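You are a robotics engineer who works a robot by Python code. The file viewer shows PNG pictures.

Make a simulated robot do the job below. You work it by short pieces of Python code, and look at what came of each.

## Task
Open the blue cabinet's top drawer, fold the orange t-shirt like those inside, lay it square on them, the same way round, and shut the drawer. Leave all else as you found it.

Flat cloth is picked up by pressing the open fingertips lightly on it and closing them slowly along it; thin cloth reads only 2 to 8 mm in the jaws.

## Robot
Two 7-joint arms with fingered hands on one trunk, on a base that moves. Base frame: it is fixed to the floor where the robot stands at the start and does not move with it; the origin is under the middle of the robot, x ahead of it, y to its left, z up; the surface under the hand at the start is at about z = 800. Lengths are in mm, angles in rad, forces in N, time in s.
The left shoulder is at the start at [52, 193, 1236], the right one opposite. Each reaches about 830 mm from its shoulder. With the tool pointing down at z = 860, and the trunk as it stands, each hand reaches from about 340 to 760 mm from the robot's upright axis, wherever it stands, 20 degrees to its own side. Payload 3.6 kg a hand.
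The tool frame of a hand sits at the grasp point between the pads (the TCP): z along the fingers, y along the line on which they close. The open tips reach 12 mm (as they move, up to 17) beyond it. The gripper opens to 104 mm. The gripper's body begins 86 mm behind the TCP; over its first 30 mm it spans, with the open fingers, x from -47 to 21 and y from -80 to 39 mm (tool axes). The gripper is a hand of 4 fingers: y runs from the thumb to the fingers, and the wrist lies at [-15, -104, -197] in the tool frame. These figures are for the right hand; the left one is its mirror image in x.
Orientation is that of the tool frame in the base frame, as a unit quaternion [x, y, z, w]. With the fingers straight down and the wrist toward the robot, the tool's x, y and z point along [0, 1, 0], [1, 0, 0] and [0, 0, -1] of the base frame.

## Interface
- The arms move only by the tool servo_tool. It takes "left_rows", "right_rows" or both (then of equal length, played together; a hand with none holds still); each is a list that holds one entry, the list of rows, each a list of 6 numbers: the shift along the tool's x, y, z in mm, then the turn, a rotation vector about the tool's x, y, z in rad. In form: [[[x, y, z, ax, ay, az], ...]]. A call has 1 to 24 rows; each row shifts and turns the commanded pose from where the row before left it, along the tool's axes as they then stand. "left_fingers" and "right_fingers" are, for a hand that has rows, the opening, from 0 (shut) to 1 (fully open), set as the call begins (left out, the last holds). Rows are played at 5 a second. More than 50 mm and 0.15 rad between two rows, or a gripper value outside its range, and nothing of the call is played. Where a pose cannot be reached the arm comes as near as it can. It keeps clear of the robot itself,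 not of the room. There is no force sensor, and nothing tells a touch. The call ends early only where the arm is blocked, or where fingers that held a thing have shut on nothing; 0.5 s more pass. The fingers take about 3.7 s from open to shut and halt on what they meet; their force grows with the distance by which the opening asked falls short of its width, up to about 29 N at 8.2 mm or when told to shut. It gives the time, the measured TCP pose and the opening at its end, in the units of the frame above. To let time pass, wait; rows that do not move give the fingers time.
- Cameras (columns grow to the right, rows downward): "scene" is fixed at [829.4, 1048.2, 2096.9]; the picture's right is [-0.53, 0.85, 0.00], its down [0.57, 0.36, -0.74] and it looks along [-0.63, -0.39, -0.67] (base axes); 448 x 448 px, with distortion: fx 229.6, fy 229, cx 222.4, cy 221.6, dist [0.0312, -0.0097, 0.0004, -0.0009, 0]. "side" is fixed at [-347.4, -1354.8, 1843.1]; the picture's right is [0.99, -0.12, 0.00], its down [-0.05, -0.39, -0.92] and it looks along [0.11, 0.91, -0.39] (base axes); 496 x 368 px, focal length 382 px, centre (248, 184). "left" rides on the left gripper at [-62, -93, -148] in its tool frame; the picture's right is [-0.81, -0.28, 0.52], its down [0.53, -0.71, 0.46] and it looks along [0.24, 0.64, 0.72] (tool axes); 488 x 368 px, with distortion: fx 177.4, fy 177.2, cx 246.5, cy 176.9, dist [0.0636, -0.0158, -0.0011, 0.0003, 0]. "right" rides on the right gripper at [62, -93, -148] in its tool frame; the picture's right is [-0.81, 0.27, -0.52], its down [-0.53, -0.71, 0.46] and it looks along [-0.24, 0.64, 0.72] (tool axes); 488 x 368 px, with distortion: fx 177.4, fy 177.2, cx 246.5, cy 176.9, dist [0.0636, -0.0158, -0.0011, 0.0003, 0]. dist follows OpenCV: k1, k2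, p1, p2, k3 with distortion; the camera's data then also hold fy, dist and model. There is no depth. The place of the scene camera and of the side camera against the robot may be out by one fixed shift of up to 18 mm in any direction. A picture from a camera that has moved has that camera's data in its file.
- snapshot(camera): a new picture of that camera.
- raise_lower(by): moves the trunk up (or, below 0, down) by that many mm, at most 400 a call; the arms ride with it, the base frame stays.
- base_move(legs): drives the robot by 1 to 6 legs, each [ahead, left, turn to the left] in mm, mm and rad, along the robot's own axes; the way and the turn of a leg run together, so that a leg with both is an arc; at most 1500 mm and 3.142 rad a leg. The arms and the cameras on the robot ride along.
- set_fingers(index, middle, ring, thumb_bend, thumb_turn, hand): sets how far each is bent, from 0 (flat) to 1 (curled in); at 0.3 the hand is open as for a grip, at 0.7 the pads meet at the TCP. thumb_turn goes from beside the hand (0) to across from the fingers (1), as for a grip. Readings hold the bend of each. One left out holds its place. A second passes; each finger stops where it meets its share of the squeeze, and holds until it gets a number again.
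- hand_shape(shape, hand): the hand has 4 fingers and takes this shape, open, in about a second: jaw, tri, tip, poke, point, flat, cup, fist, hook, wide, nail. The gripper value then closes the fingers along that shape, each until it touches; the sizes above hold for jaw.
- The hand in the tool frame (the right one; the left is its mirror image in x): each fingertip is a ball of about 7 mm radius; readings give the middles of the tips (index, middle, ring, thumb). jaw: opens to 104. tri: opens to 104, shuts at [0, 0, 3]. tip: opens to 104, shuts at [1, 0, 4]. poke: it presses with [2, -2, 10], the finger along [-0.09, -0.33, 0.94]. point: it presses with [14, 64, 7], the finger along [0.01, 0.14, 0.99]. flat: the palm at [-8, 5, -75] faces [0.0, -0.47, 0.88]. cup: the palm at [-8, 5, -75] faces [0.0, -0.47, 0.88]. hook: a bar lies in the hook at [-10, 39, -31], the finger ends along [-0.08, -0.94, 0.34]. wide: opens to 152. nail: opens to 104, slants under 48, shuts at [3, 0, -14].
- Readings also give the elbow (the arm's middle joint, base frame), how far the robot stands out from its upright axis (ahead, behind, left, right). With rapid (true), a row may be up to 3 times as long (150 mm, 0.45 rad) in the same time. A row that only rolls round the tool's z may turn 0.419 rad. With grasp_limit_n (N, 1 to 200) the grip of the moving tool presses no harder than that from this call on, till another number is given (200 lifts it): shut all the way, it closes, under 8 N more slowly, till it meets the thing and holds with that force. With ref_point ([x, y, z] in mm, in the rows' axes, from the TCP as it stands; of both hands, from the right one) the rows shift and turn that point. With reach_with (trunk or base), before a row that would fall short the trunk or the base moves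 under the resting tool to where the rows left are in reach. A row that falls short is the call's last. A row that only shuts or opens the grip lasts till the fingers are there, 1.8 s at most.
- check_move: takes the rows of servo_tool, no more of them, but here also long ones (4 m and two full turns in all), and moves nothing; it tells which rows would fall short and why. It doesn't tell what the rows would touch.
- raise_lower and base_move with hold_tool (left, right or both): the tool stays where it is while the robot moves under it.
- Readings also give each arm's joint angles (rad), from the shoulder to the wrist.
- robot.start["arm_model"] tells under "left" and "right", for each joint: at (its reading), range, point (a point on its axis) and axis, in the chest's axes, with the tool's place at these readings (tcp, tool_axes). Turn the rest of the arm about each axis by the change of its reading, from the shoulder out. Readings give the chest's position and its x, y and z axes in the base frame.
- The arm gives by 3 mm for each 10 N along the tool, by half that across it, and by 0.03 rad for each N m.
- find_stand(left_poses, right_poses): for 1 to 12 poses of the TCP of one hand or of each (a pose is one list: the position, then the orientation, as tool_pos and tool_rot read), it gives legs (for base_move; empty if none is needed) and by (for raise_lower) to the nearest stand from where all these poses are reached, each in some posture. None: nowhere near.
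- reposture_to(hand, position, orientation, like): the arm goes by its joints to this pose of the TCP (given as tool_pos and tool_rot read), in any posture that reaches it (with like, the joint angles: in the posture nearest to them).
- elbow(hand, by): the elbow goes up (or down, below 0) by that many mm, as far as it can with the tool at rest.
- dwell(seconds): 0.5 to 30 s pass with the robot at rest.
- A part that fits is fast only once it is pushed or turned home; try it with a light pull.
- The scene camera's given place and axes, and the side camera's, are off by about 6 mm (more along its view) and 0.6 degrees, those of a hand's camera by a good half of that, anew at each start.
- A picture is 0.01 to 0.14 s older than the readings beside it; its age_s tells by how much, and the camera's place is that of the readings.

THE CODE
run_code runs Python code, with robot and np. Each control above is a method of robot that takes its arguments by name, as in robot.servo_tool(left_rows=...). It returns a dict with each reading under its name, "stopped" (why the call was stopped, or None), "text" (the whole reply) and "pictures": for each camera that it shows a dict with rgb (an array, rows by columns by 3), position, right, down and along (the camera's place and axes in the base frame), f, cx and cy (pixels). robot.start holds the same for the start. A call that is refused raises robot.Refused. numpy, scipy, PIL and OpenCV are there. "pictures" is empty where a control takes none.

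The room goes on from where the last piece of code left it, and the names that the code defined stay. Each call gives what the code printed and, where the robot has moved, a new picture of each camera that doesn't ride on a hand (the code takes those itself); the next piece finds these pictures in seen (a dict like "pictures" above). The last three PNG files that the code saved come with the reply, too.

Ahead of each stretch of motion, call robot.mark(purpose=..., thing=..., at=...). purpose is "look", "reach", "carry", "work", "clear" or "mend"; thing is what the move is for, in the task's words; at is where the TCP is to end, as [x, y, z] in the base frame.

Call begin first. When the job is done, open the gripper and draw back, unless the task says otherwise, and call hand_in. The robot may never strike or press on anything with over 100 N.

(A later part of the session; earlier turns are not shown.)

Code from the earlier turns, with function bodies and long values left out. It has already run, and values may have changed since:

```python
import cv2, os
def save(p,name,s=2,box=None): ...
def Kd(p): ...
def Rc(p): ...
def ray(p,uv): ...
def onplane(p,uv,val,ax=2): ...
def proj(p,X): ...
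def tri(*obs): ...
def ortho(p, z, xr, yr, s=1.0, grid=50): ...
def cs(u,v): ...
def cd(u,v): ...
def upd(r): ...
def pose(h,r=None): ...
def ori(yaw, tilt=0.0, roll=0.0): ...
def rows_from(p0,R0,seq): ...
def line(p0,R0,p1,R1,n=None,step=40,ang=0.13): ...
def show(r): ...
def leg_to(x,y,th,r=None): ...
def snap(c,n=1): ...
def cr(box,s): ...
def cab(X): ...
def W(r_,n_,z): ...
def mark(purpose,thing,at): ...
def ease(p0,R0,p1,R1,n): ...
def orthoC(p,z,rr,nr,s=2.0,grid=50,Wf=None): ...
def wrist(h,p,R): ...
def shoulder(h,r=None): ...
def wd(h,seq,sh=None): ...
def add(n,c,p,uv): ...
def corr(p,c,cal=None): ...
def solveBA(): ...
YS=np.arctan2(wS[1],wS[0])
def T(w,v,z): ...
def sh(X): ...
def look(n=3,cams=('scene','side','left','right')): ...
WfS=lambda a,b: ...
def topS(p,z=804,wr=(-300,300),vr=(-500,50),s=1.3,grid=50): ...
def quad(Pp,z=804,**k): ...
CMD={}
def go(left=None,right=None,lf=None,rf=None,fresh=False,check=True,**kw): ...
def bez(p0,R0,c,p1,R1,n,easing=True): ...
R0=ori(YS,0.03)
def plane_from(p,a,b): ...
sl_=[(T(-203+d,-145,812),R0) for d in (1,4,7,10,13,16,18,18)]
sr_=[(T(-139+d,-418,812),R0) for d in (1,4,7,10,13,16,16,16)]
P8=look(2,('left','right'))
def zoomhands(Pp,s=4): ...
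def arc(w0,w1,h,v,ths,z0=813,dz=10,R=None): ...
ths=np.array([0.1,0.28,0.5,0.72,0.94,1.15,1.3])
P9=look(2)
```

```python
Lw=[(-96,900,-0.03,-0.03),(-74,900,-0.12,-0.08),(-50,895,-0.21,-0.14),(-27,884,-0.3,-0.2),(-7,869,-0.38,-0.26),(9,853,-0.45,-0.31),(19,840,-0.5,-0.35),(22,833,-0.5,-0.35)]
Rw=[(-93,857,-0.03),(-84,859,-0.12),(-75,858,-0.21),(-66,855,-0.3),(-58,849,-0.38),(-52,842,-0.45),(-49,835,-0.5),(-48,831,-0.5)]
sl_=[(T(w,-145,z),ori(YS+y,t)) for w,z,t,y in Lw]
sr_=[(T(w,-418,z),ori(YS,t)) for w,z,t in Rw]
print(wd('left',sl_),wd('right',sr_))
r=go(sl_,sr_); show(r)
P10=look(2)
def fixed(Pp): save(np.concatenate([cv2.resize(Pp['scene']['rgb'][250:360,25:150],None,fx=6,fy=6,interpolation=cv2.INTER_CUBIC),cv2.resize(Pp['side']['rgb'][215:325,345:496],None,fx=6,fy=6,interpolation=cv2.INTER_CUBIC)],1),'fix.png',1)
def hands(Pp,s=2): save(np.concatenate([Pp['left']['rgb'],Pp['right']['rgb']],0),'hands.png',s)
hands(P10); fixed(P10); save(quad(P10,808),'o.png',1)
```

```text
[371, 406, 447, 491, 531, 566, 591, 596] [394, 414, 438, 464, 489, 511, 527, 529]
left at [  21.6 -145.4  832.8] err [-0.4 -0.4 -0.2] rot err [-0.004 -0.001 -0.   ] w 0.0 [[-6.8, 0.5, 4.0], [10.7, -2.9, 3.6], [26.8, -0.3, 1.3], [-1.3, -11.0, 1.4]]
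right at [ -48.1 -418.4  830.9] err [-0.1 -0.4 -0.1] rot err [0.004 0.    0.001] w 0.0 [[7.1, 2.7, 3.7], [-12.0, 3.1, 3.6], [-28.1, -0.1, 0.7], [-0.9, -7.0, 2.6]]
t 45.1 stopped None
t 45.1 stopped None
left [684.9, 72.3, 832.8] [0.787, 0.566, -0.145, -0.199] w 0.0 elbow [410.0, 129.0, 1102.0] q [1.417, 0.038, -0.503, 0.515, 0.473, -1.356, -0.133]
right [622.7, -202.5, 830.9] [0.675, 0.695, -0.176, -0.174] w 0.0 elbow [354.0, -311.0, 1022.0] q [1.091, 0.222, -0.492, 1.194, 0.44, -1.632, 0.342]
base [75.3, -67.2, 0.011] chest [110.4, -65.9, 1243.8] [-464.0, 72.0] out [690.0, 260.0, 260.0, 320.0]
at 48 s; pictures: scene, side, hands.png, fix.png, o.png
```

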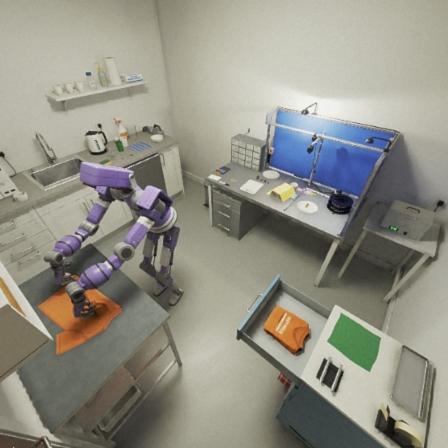

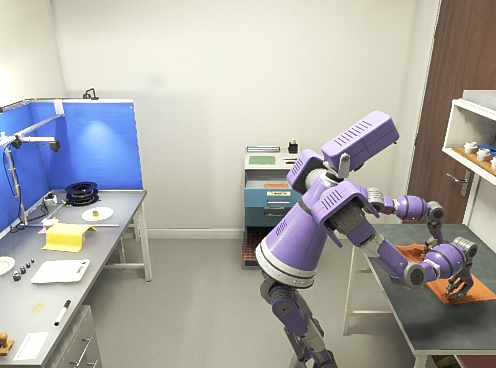

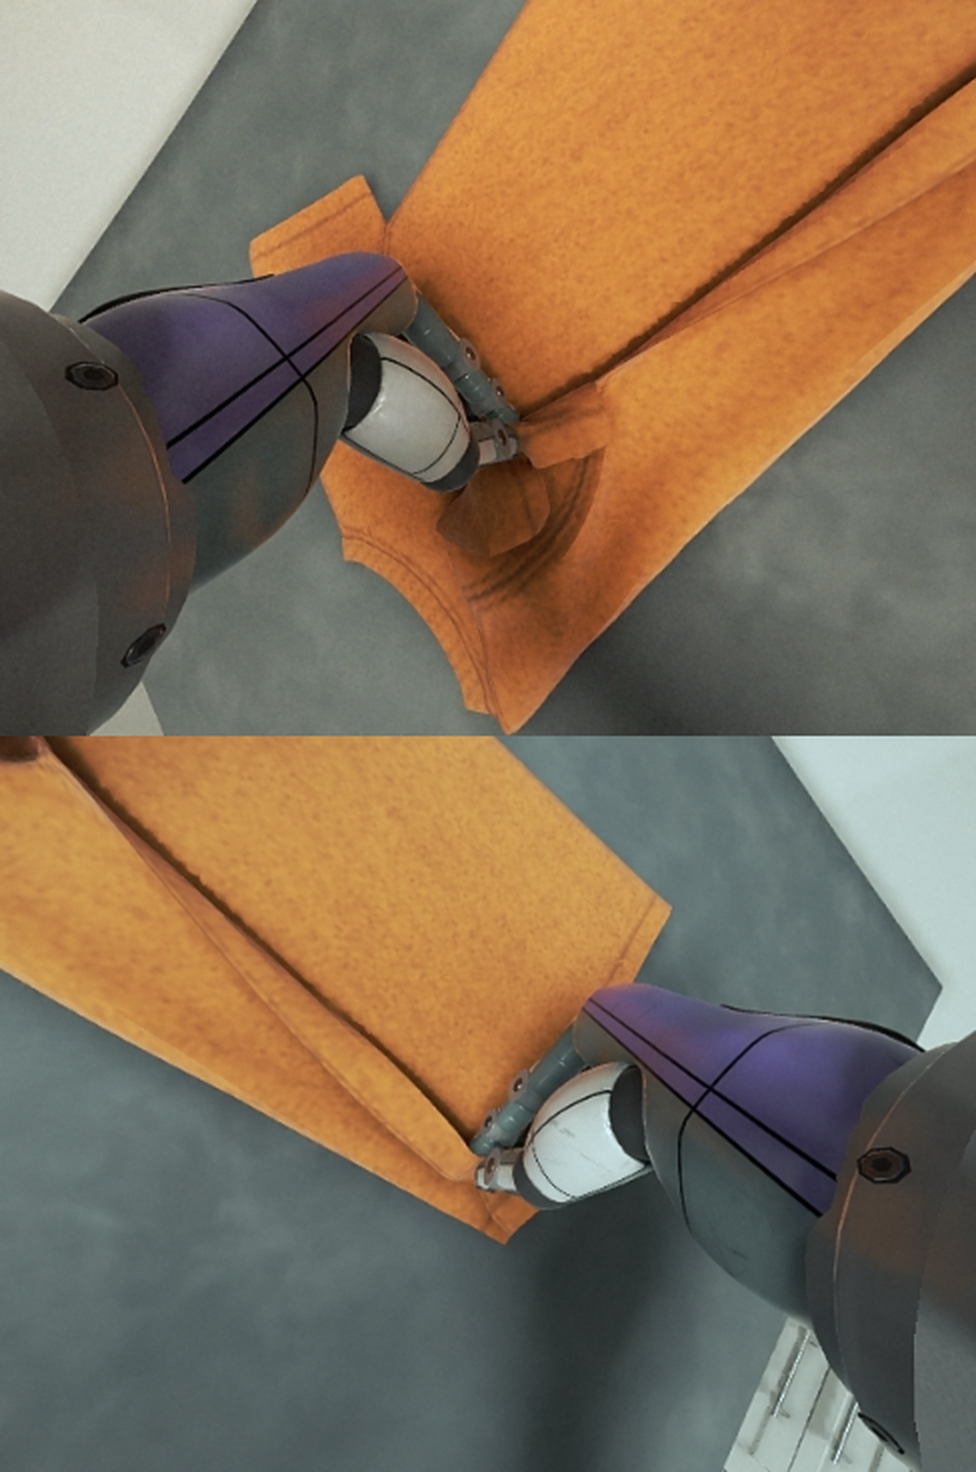

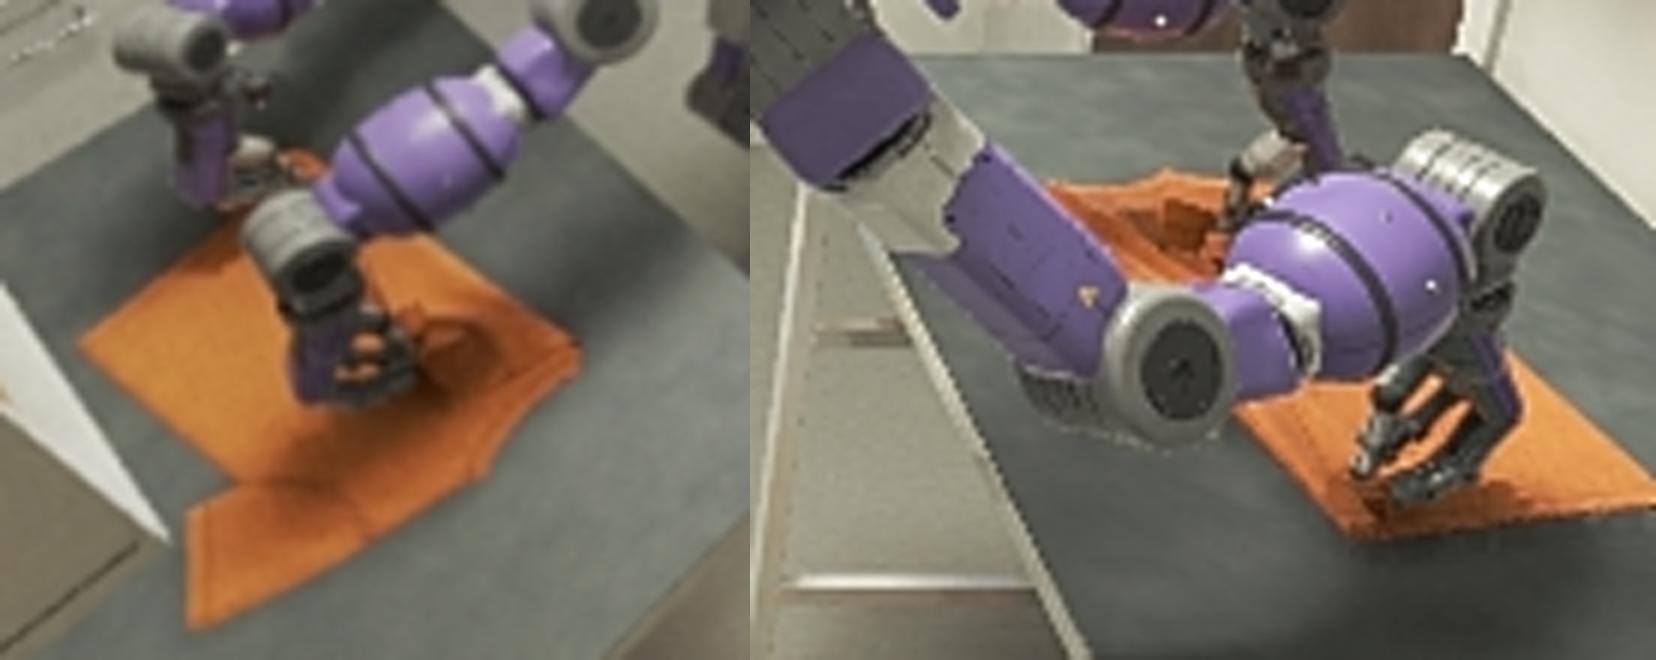

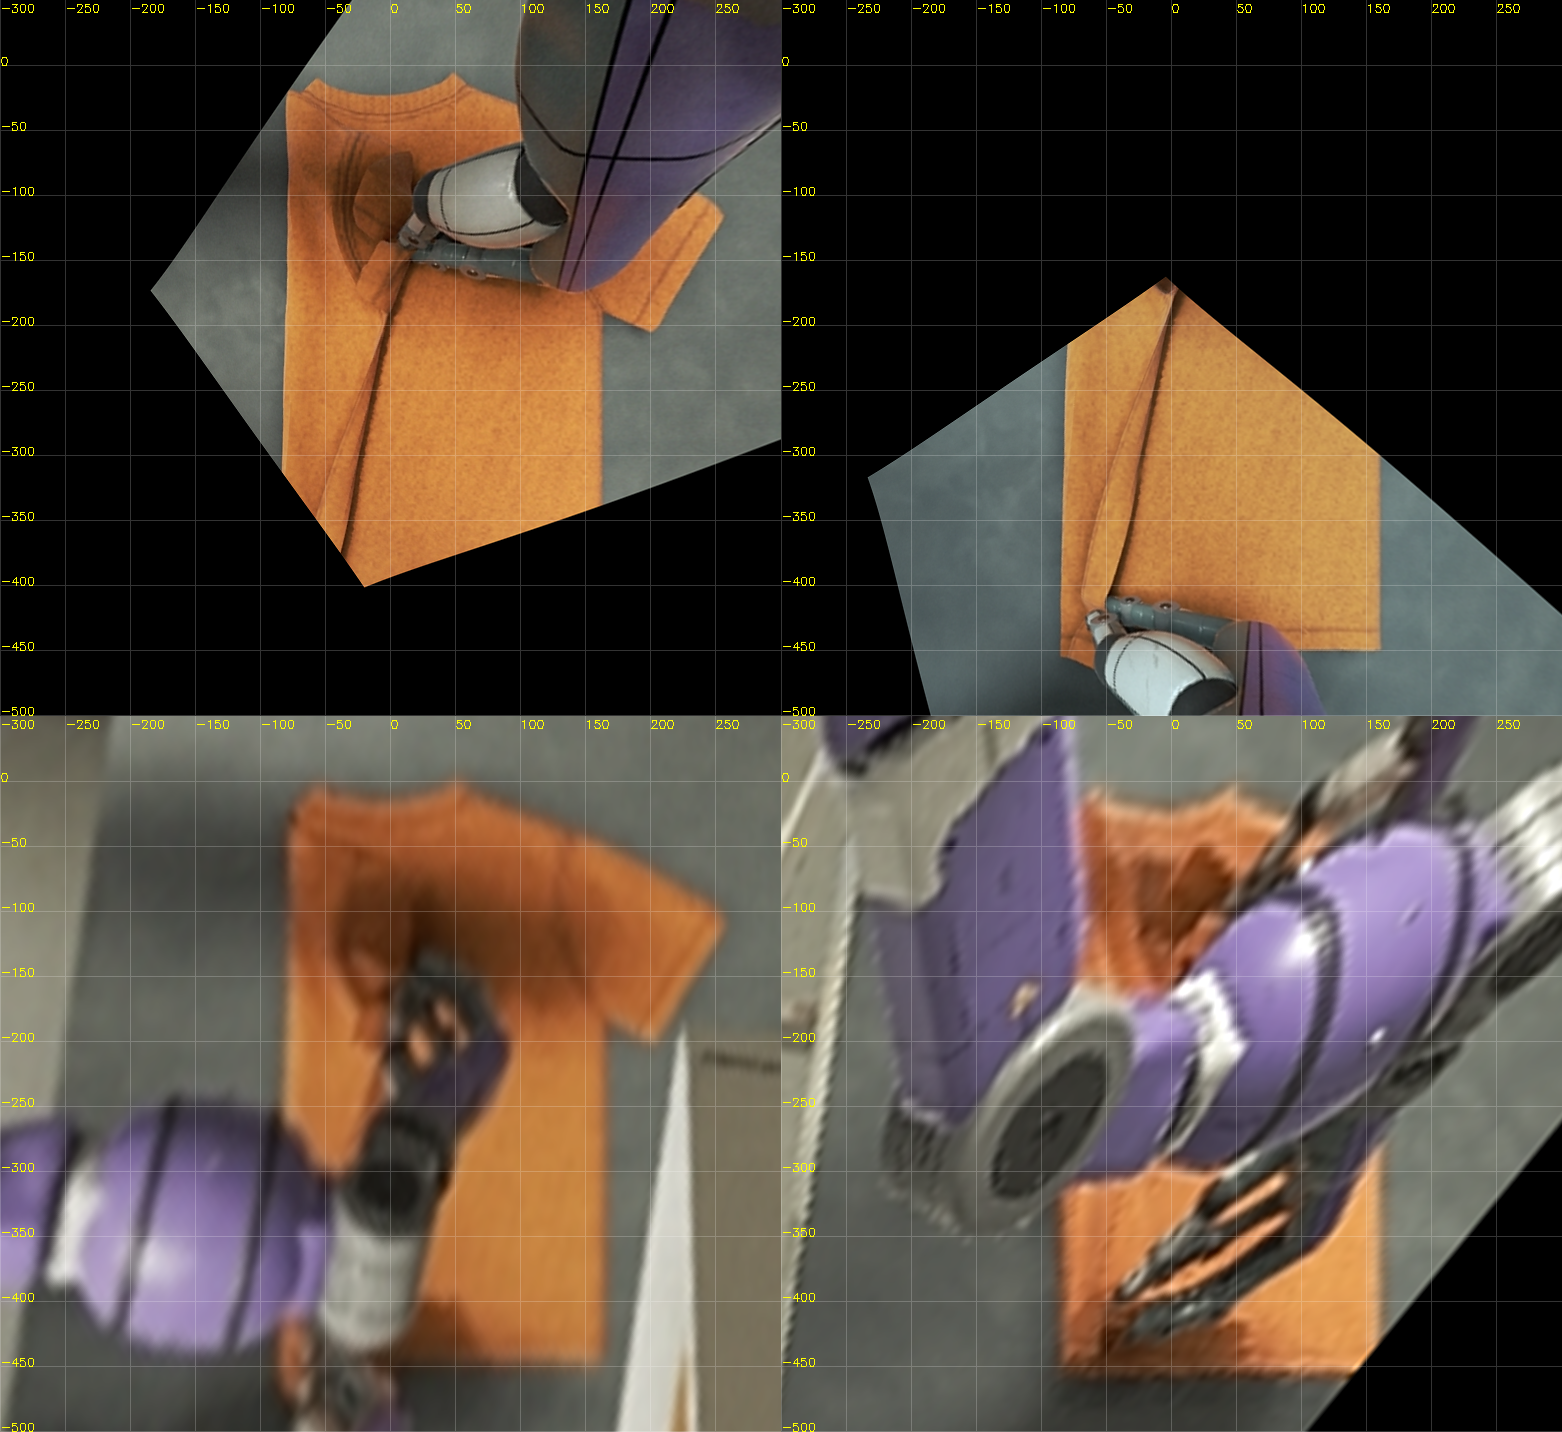

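```python
r=go([(T(18,-145,828),ori(YS-0.35,-0.5)),(T(12,-145,824),ori(YS-0.35,-0.5))],[(T(-50,-418,826),ori(YS,-0.5)),(T(-52,-418,823),ori(YS,-0.5))])
mark('clear',"let go of the t-shirt's near flap",T(45,-150,826))
Lw=[(13,824,-0.46),(17,825,-0.38),(22,826,-0.28),(27,826,-0.18),(32,826,-0.09),(37,826,-0.02),(42,826,0.03)]
Rw=[(-51,823,-0.46),(-47,824,-0.38),(-42,825,-0.28),(-37,825,-0.18),(-32,825,-0.09),(-27,825,-0.02),(-22,825,0.03)]
r=go([(T(w,-145-(w-12)*0.2,z),ori(YS-0.35,t)) for w,z,t in Lw],[(T(w,-418,z),ori(YS,t)) for w,z,t in Rw],0.41,0.36)
P11=look(2)
hands(P11); fixed(P11); save(quad(P11,808),'o.png',1)
```

```text
left at [  12.4 -145.1  823.7] err [ 0.4 -0.1 -0.3] rot err [-0.002 -0.003  0.001] w 0.0 [[-6.8, 0.5, 4.0], [10.7, -2.9, 3.6], [26.8, -0.3, 1.3], [-1.3, -11.0, 1.4]]
right at [ -51.2 -418.1  823.4] err [ 0.8 -0.1  0.4] rot err [ 0.006 -0.001  0.   ] w 0.0 [[7.1, 2.7, 3.7], [-12.0, 3.1, 3.6], [-28.1, -0.1, 0.7], [-0.9, -7.0, 2.6]]
t 53.9 stopped None
left at [  42.5 -151.3  826.4] err [ 0.5 -0.3  0.4] rot err [-0.002  0.     0.   ] w 43.0 [[-5.7, 28.1, 3.5], [11.4, 28.5, 3.8], [28.7, 28.9, 0.1], [0.5, -29.7, 2.7]]
right at [ -21.8 -418.6  825.2] err [ 0.2 -0.6  0.2] rot err [-0.002  0.     0.001] w 38.5 [[5.6, 25.1, 4.1], [-10.8, 24.8, 4.0], [-28.1, 26.0, 0.4], [0.2, -26.3, 3.0]]
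t 55.9 stopped None
at 56 s; pictures: scene, side, hands.png, fix.png, o.png
```

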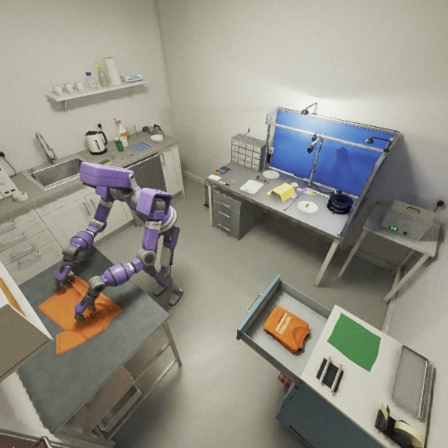

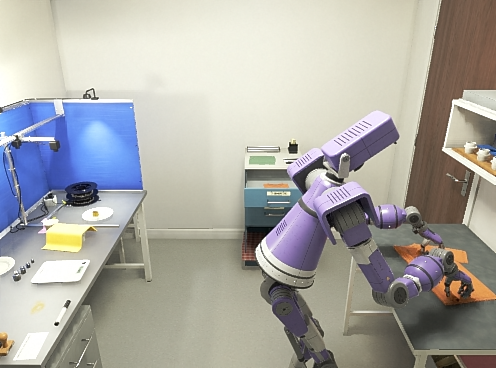

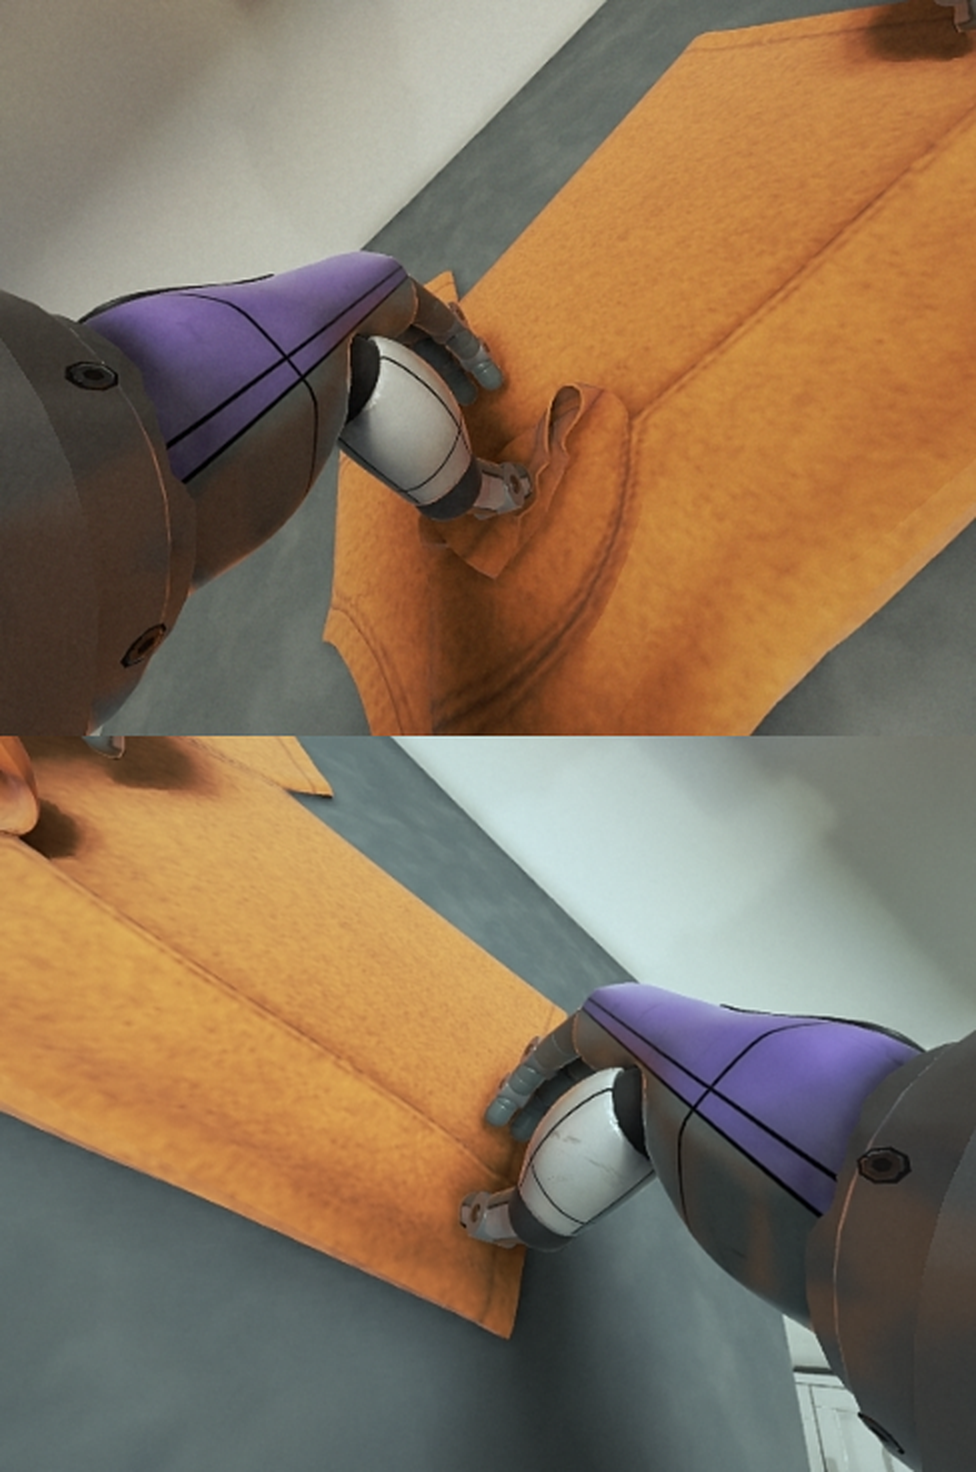

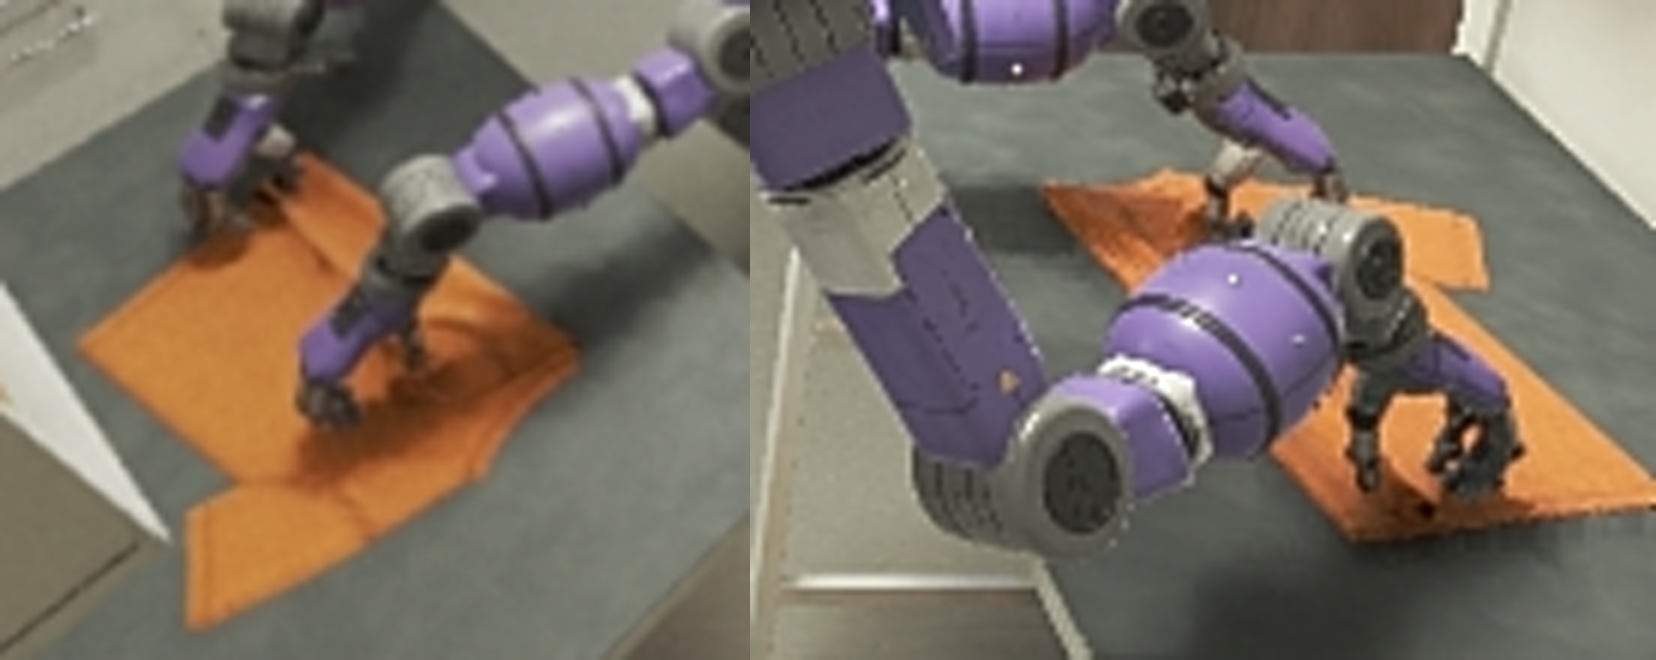

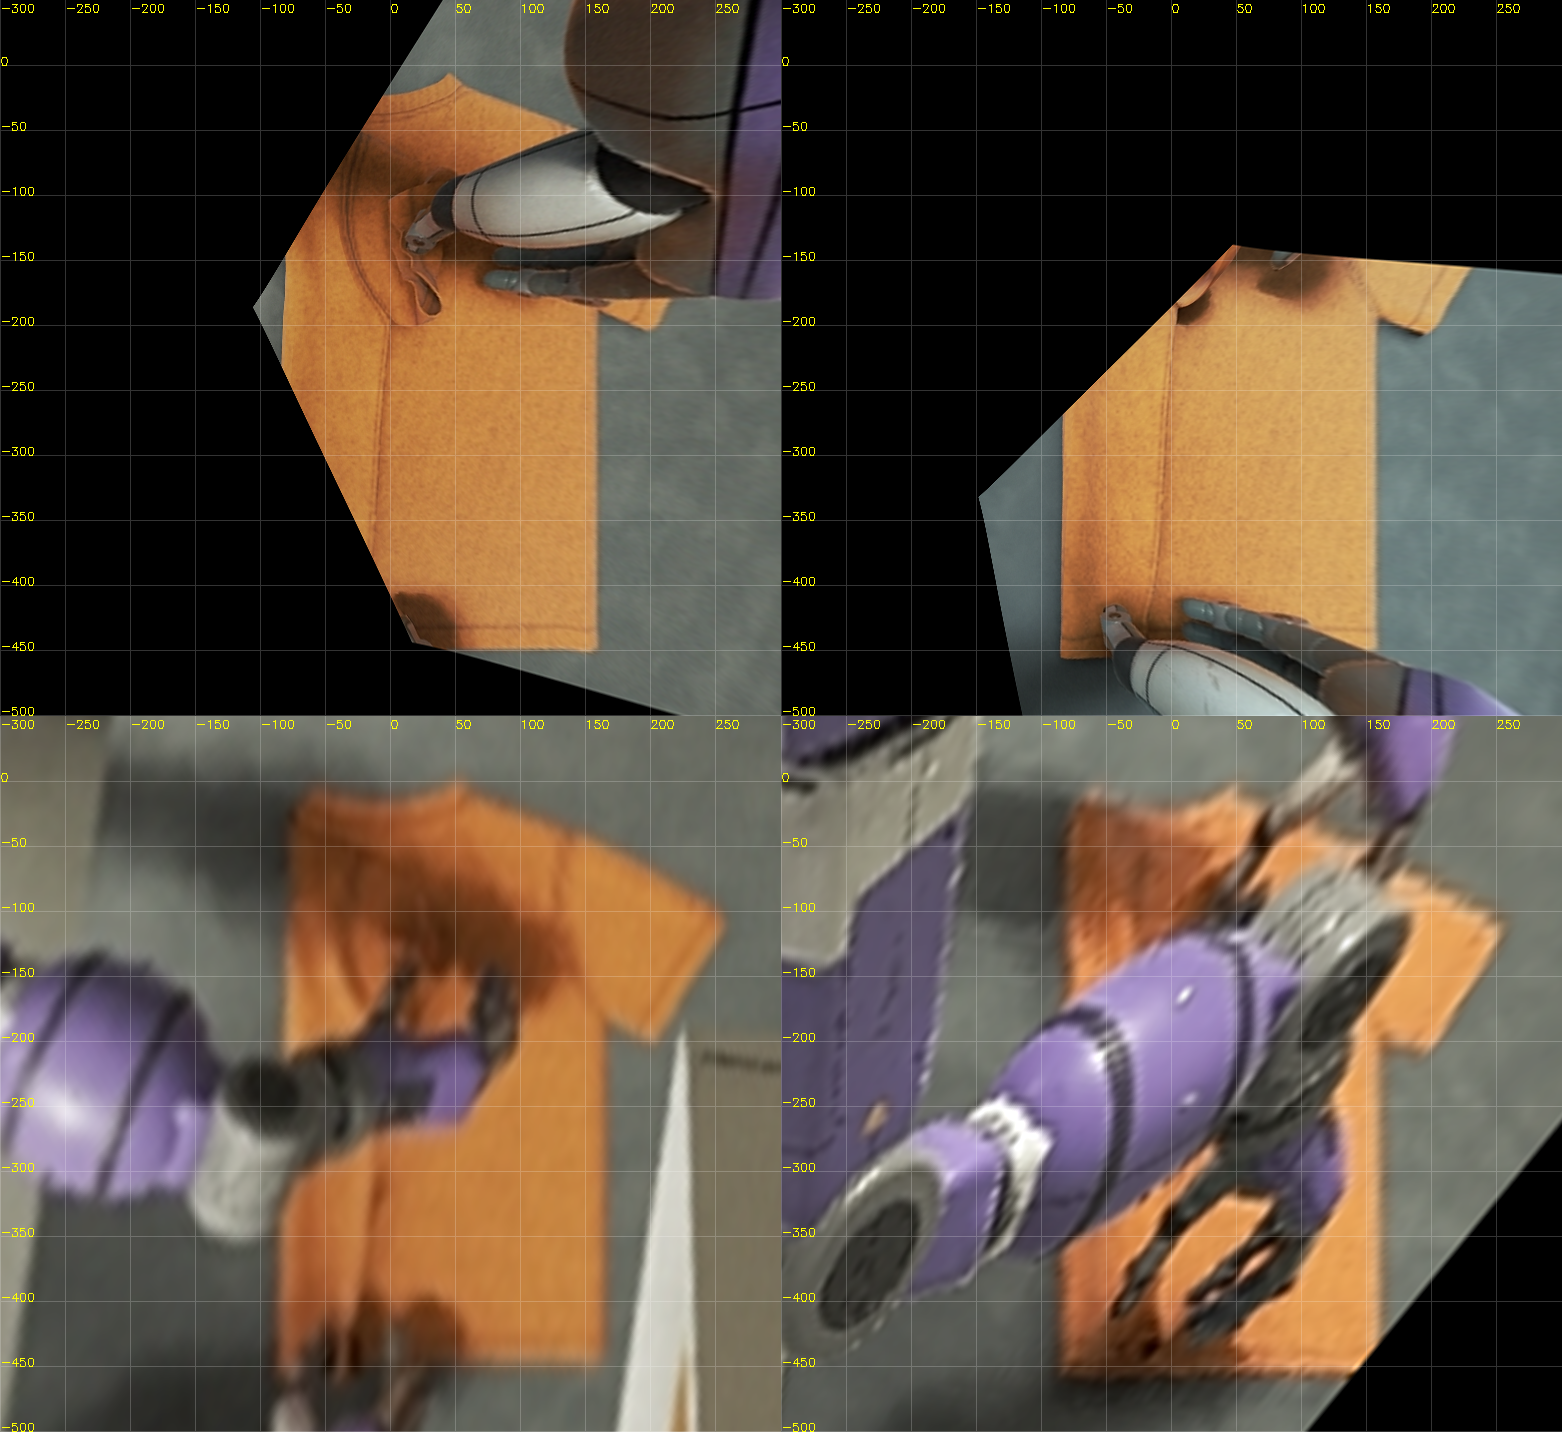

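```python
mark('work',"smooth the t-shirt's near sleeve",T(105,-150,835))
Lw=[(50,826.5,0.07),(61,827,0.12),(73,827.5,0.16),(85,828,0.2),(96,830,0.22),(104,838,0.22),(110,856,0.2),(112,880,0.15),(112,900,0.1)]
Rw=[(-20,829),(-16,840),(-8,856),(2,872),(12,884),(22,892),(30,897),(36,899),(40,900)]
sl_=[(T(w,-151,z),ori(YS-0.35+0.04*i,t)) for i,(w,z,t) in enumerate(Lw)]
print(wd('left',sl_))
r=go(sl_,[(T(w,-418,z),R0) for w,z in Rw])
P12=look(2)
hands(P12); save(quad(P12,806),'o.png',1)
```

```text
[528, 530, 535, 541, 546, 549, 549, 547, 548]
left at [ 111.5 -151.3  900.1] err [-0.5 -0.3  0.1] rot err [ 0.     0.007 -0.002] w 43.0 [[-5.7, 28.1, 3.5], [11.4, 28.5, 3.8], [28.7, 28.9, 0.1], [0.5, -29.7, 2.7]]
right at [  40.4 -418.1  900.6] err [ 0.4 -0.1  0.6] rot err [-0.002  0.     0.001] w 38.5 [[5.6, 25.1, 4.1], [-10.8, 24.8, 4.0], [-28.1, 26.0, 0.4], [0.2, -26.3, 3.0]]
t 58.3 stopped None
at 58 s; pictures: scene, side, hands.png, o.png
```

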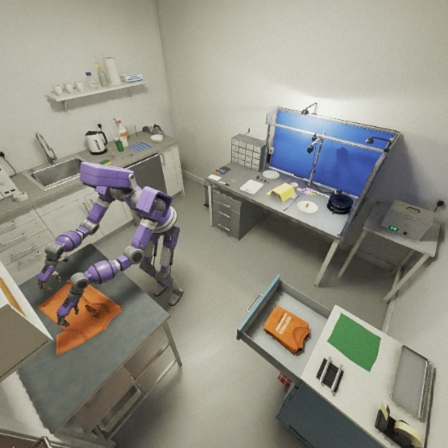

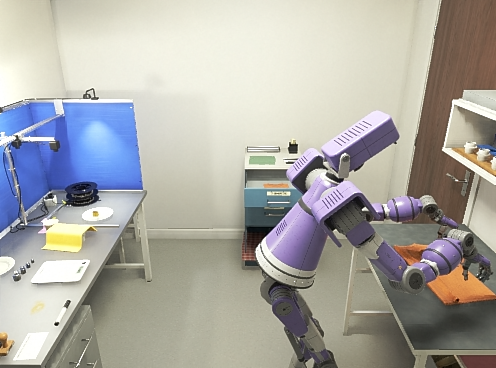

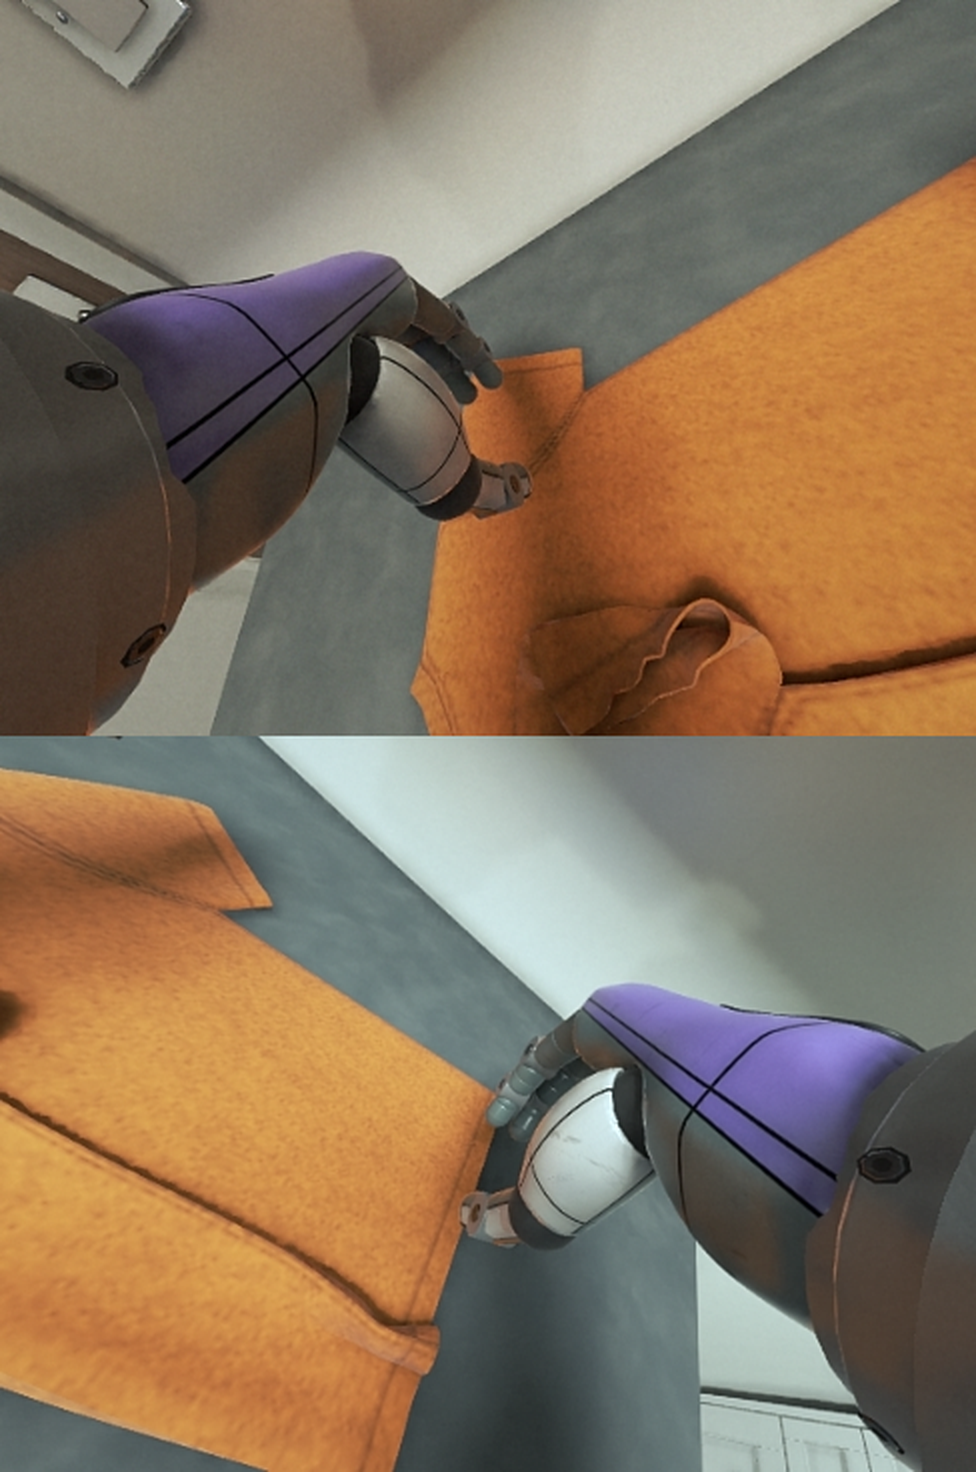

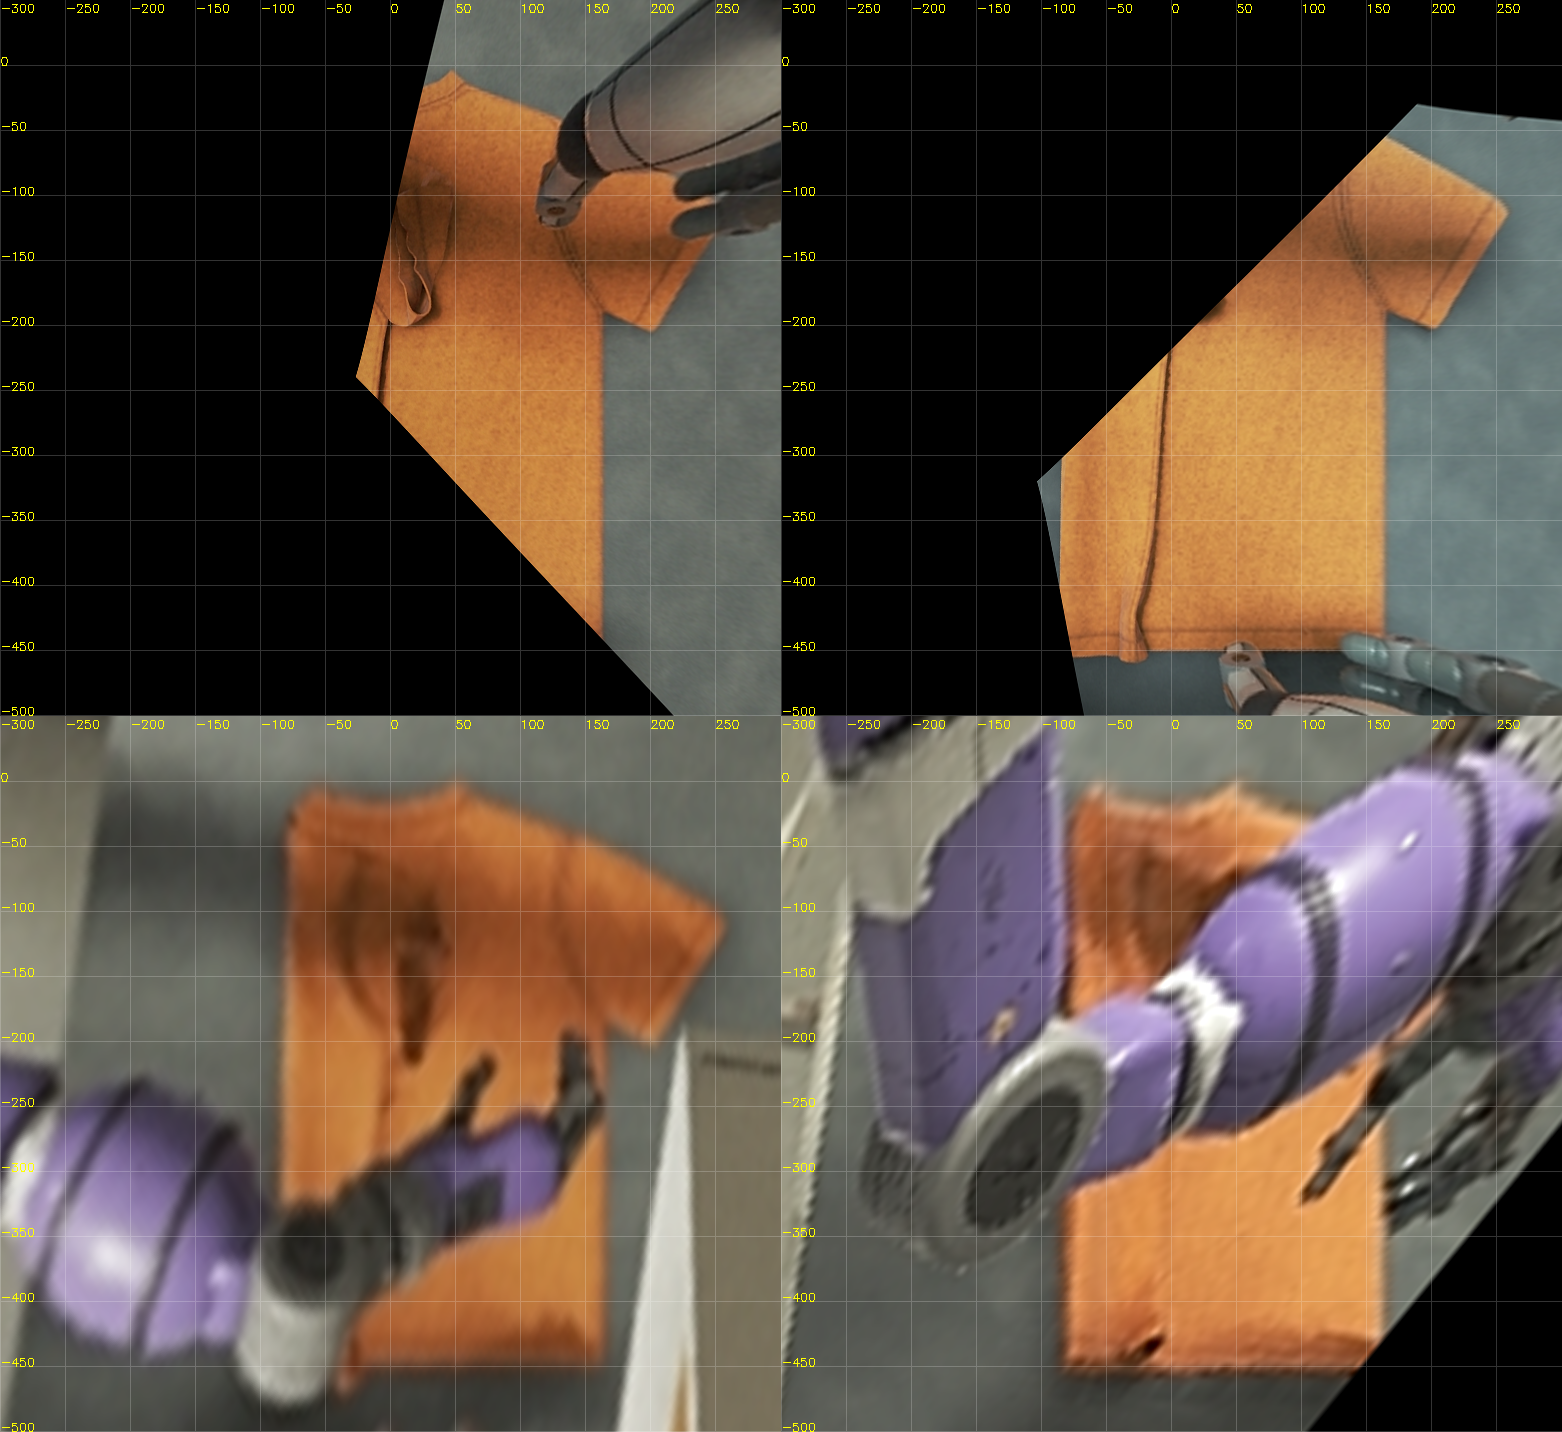

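```python
save(P11['left'],'a.png',9,(200,175,340,310))
save(P12['left'],'b.png',9,(250,275,410,368))
```

```text
at 58 s; pictures: a.png, b.png
```

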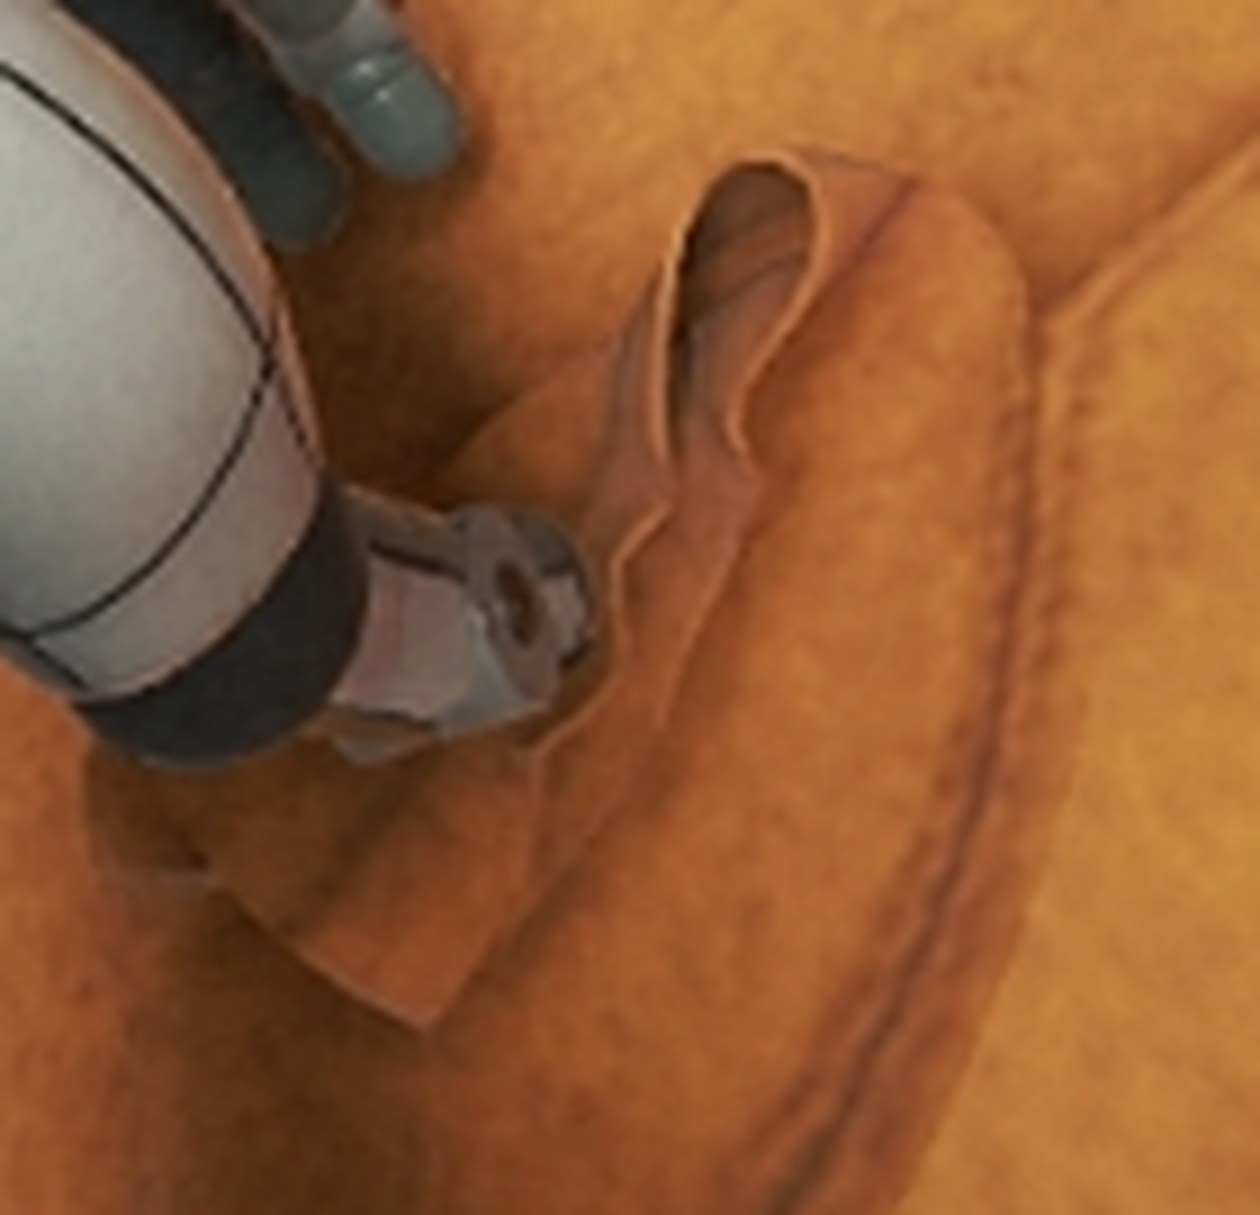

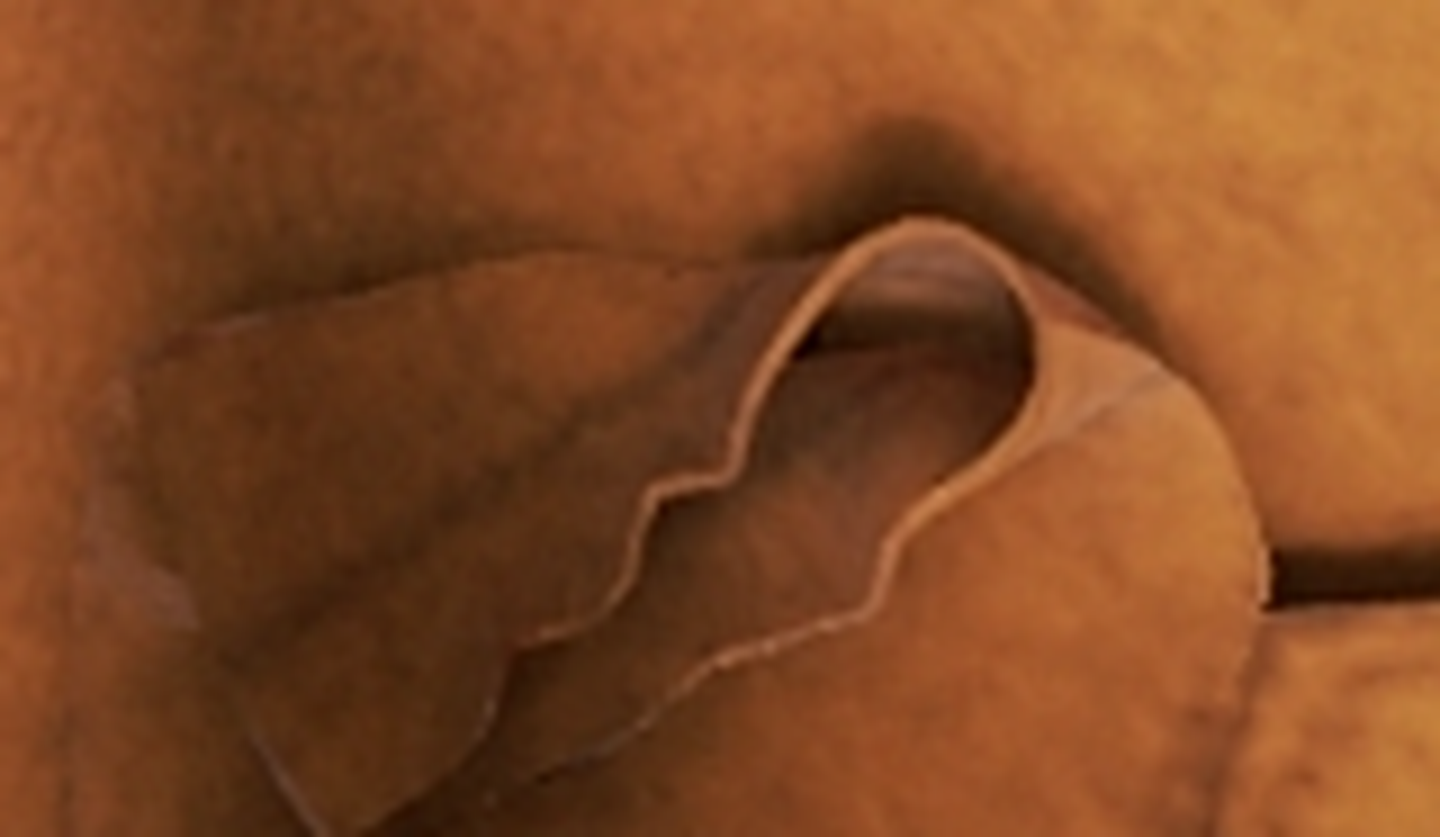

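```python
a=cr((200,175),9); b=cr((250,275),9)
for n,u,v in [('loop',(765,155),(925,222)),('k1',(670,505),(735,475)),('k2',(618,565),(652,495)),('k3',(530,748),(517,650)),('k4',(757,480),(872,610)),('k5',(662,720),(720,662)),('pit',(1040,320),(1265,608)),('side',(215,880),(198,628))]:
    X,e=tri((P11['left'],a(*u)),(P12['left'],b(*v))); print(n,sh(X),e)
print(sh(onplane(P11['left'],a(430,1030),812)))
```

```text
loop [  28.6 -189.6  820.9] [1.0, 1.0]
k1 [  18.7 -155.8  802.4] [0.5, 0.5]
k2 [  19.7 -146.4  800.4] [0.3, 0.3]
k3 [  12.7 -126.3  801.4] [0.1, 0.1]
k4 [   6.5 -165.4  816.3] [0.3, 0.3]
k5 [   7.2 -140.7  792.7] [3.2, 3.2]
pit [  -1.2 -195.6  811.3] [0.1, 0.1]
side [ 22.9 -95.1 813.8] [1.2, 1.2]
[  -3.4 -105.7  812. ]
at 58 s; pictures: none, as the robot has not moved
```

```python
Rt=ori(YS,0.2)
mark('mend',"smooth the turned-back cuff and hem corner",T(65,-128,824))
pl,Rl=CMD['left']; pr,Rr_=CMD['right']
sl_=bez(pl,Rl,T(15,-132,885),T(14,-128,824),Rt,7)+[(T(w,-128,823.5),Rt) for w in (20,30,41,52,62)]
sr_=bez(pr,Rr_,T(-28,-436,885),T(-28,-438,824),Rt,7)+[(T(w,-438,823.5),Rt) for w in (-23,-14,-4,6,14)]
r=go(sl_,sr_)
P13=look(2)
hands(P13); save(quad(P13,808),'o.png',1)
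```

```text
left at [  62.3 -128.1  824. ] err [ 0.3 -0.1  0.5] rot err [-0.     0.007  0.001] w 43.0 [[-5.7, 28.1, 3.5], [11.4, 28.5, 3.8], [28.7, 28.9, 0.1], [0.5, -29.7, 2.7]]
right at [  14.4 -437.9  823.6] err [0.4 0.1 0.1] rot err [ 0.003 -0.001 -0.   ] w 38.5 [[5.6, 25.1, 4.1], [-10.8, 24.8, 4.0], [-28.1, 26.0, 0.4], [0.2, -26.3, 3.0]]
t 61.2 stopped None
at 61 s; pictures: scene, side, hands.png, o.png
```

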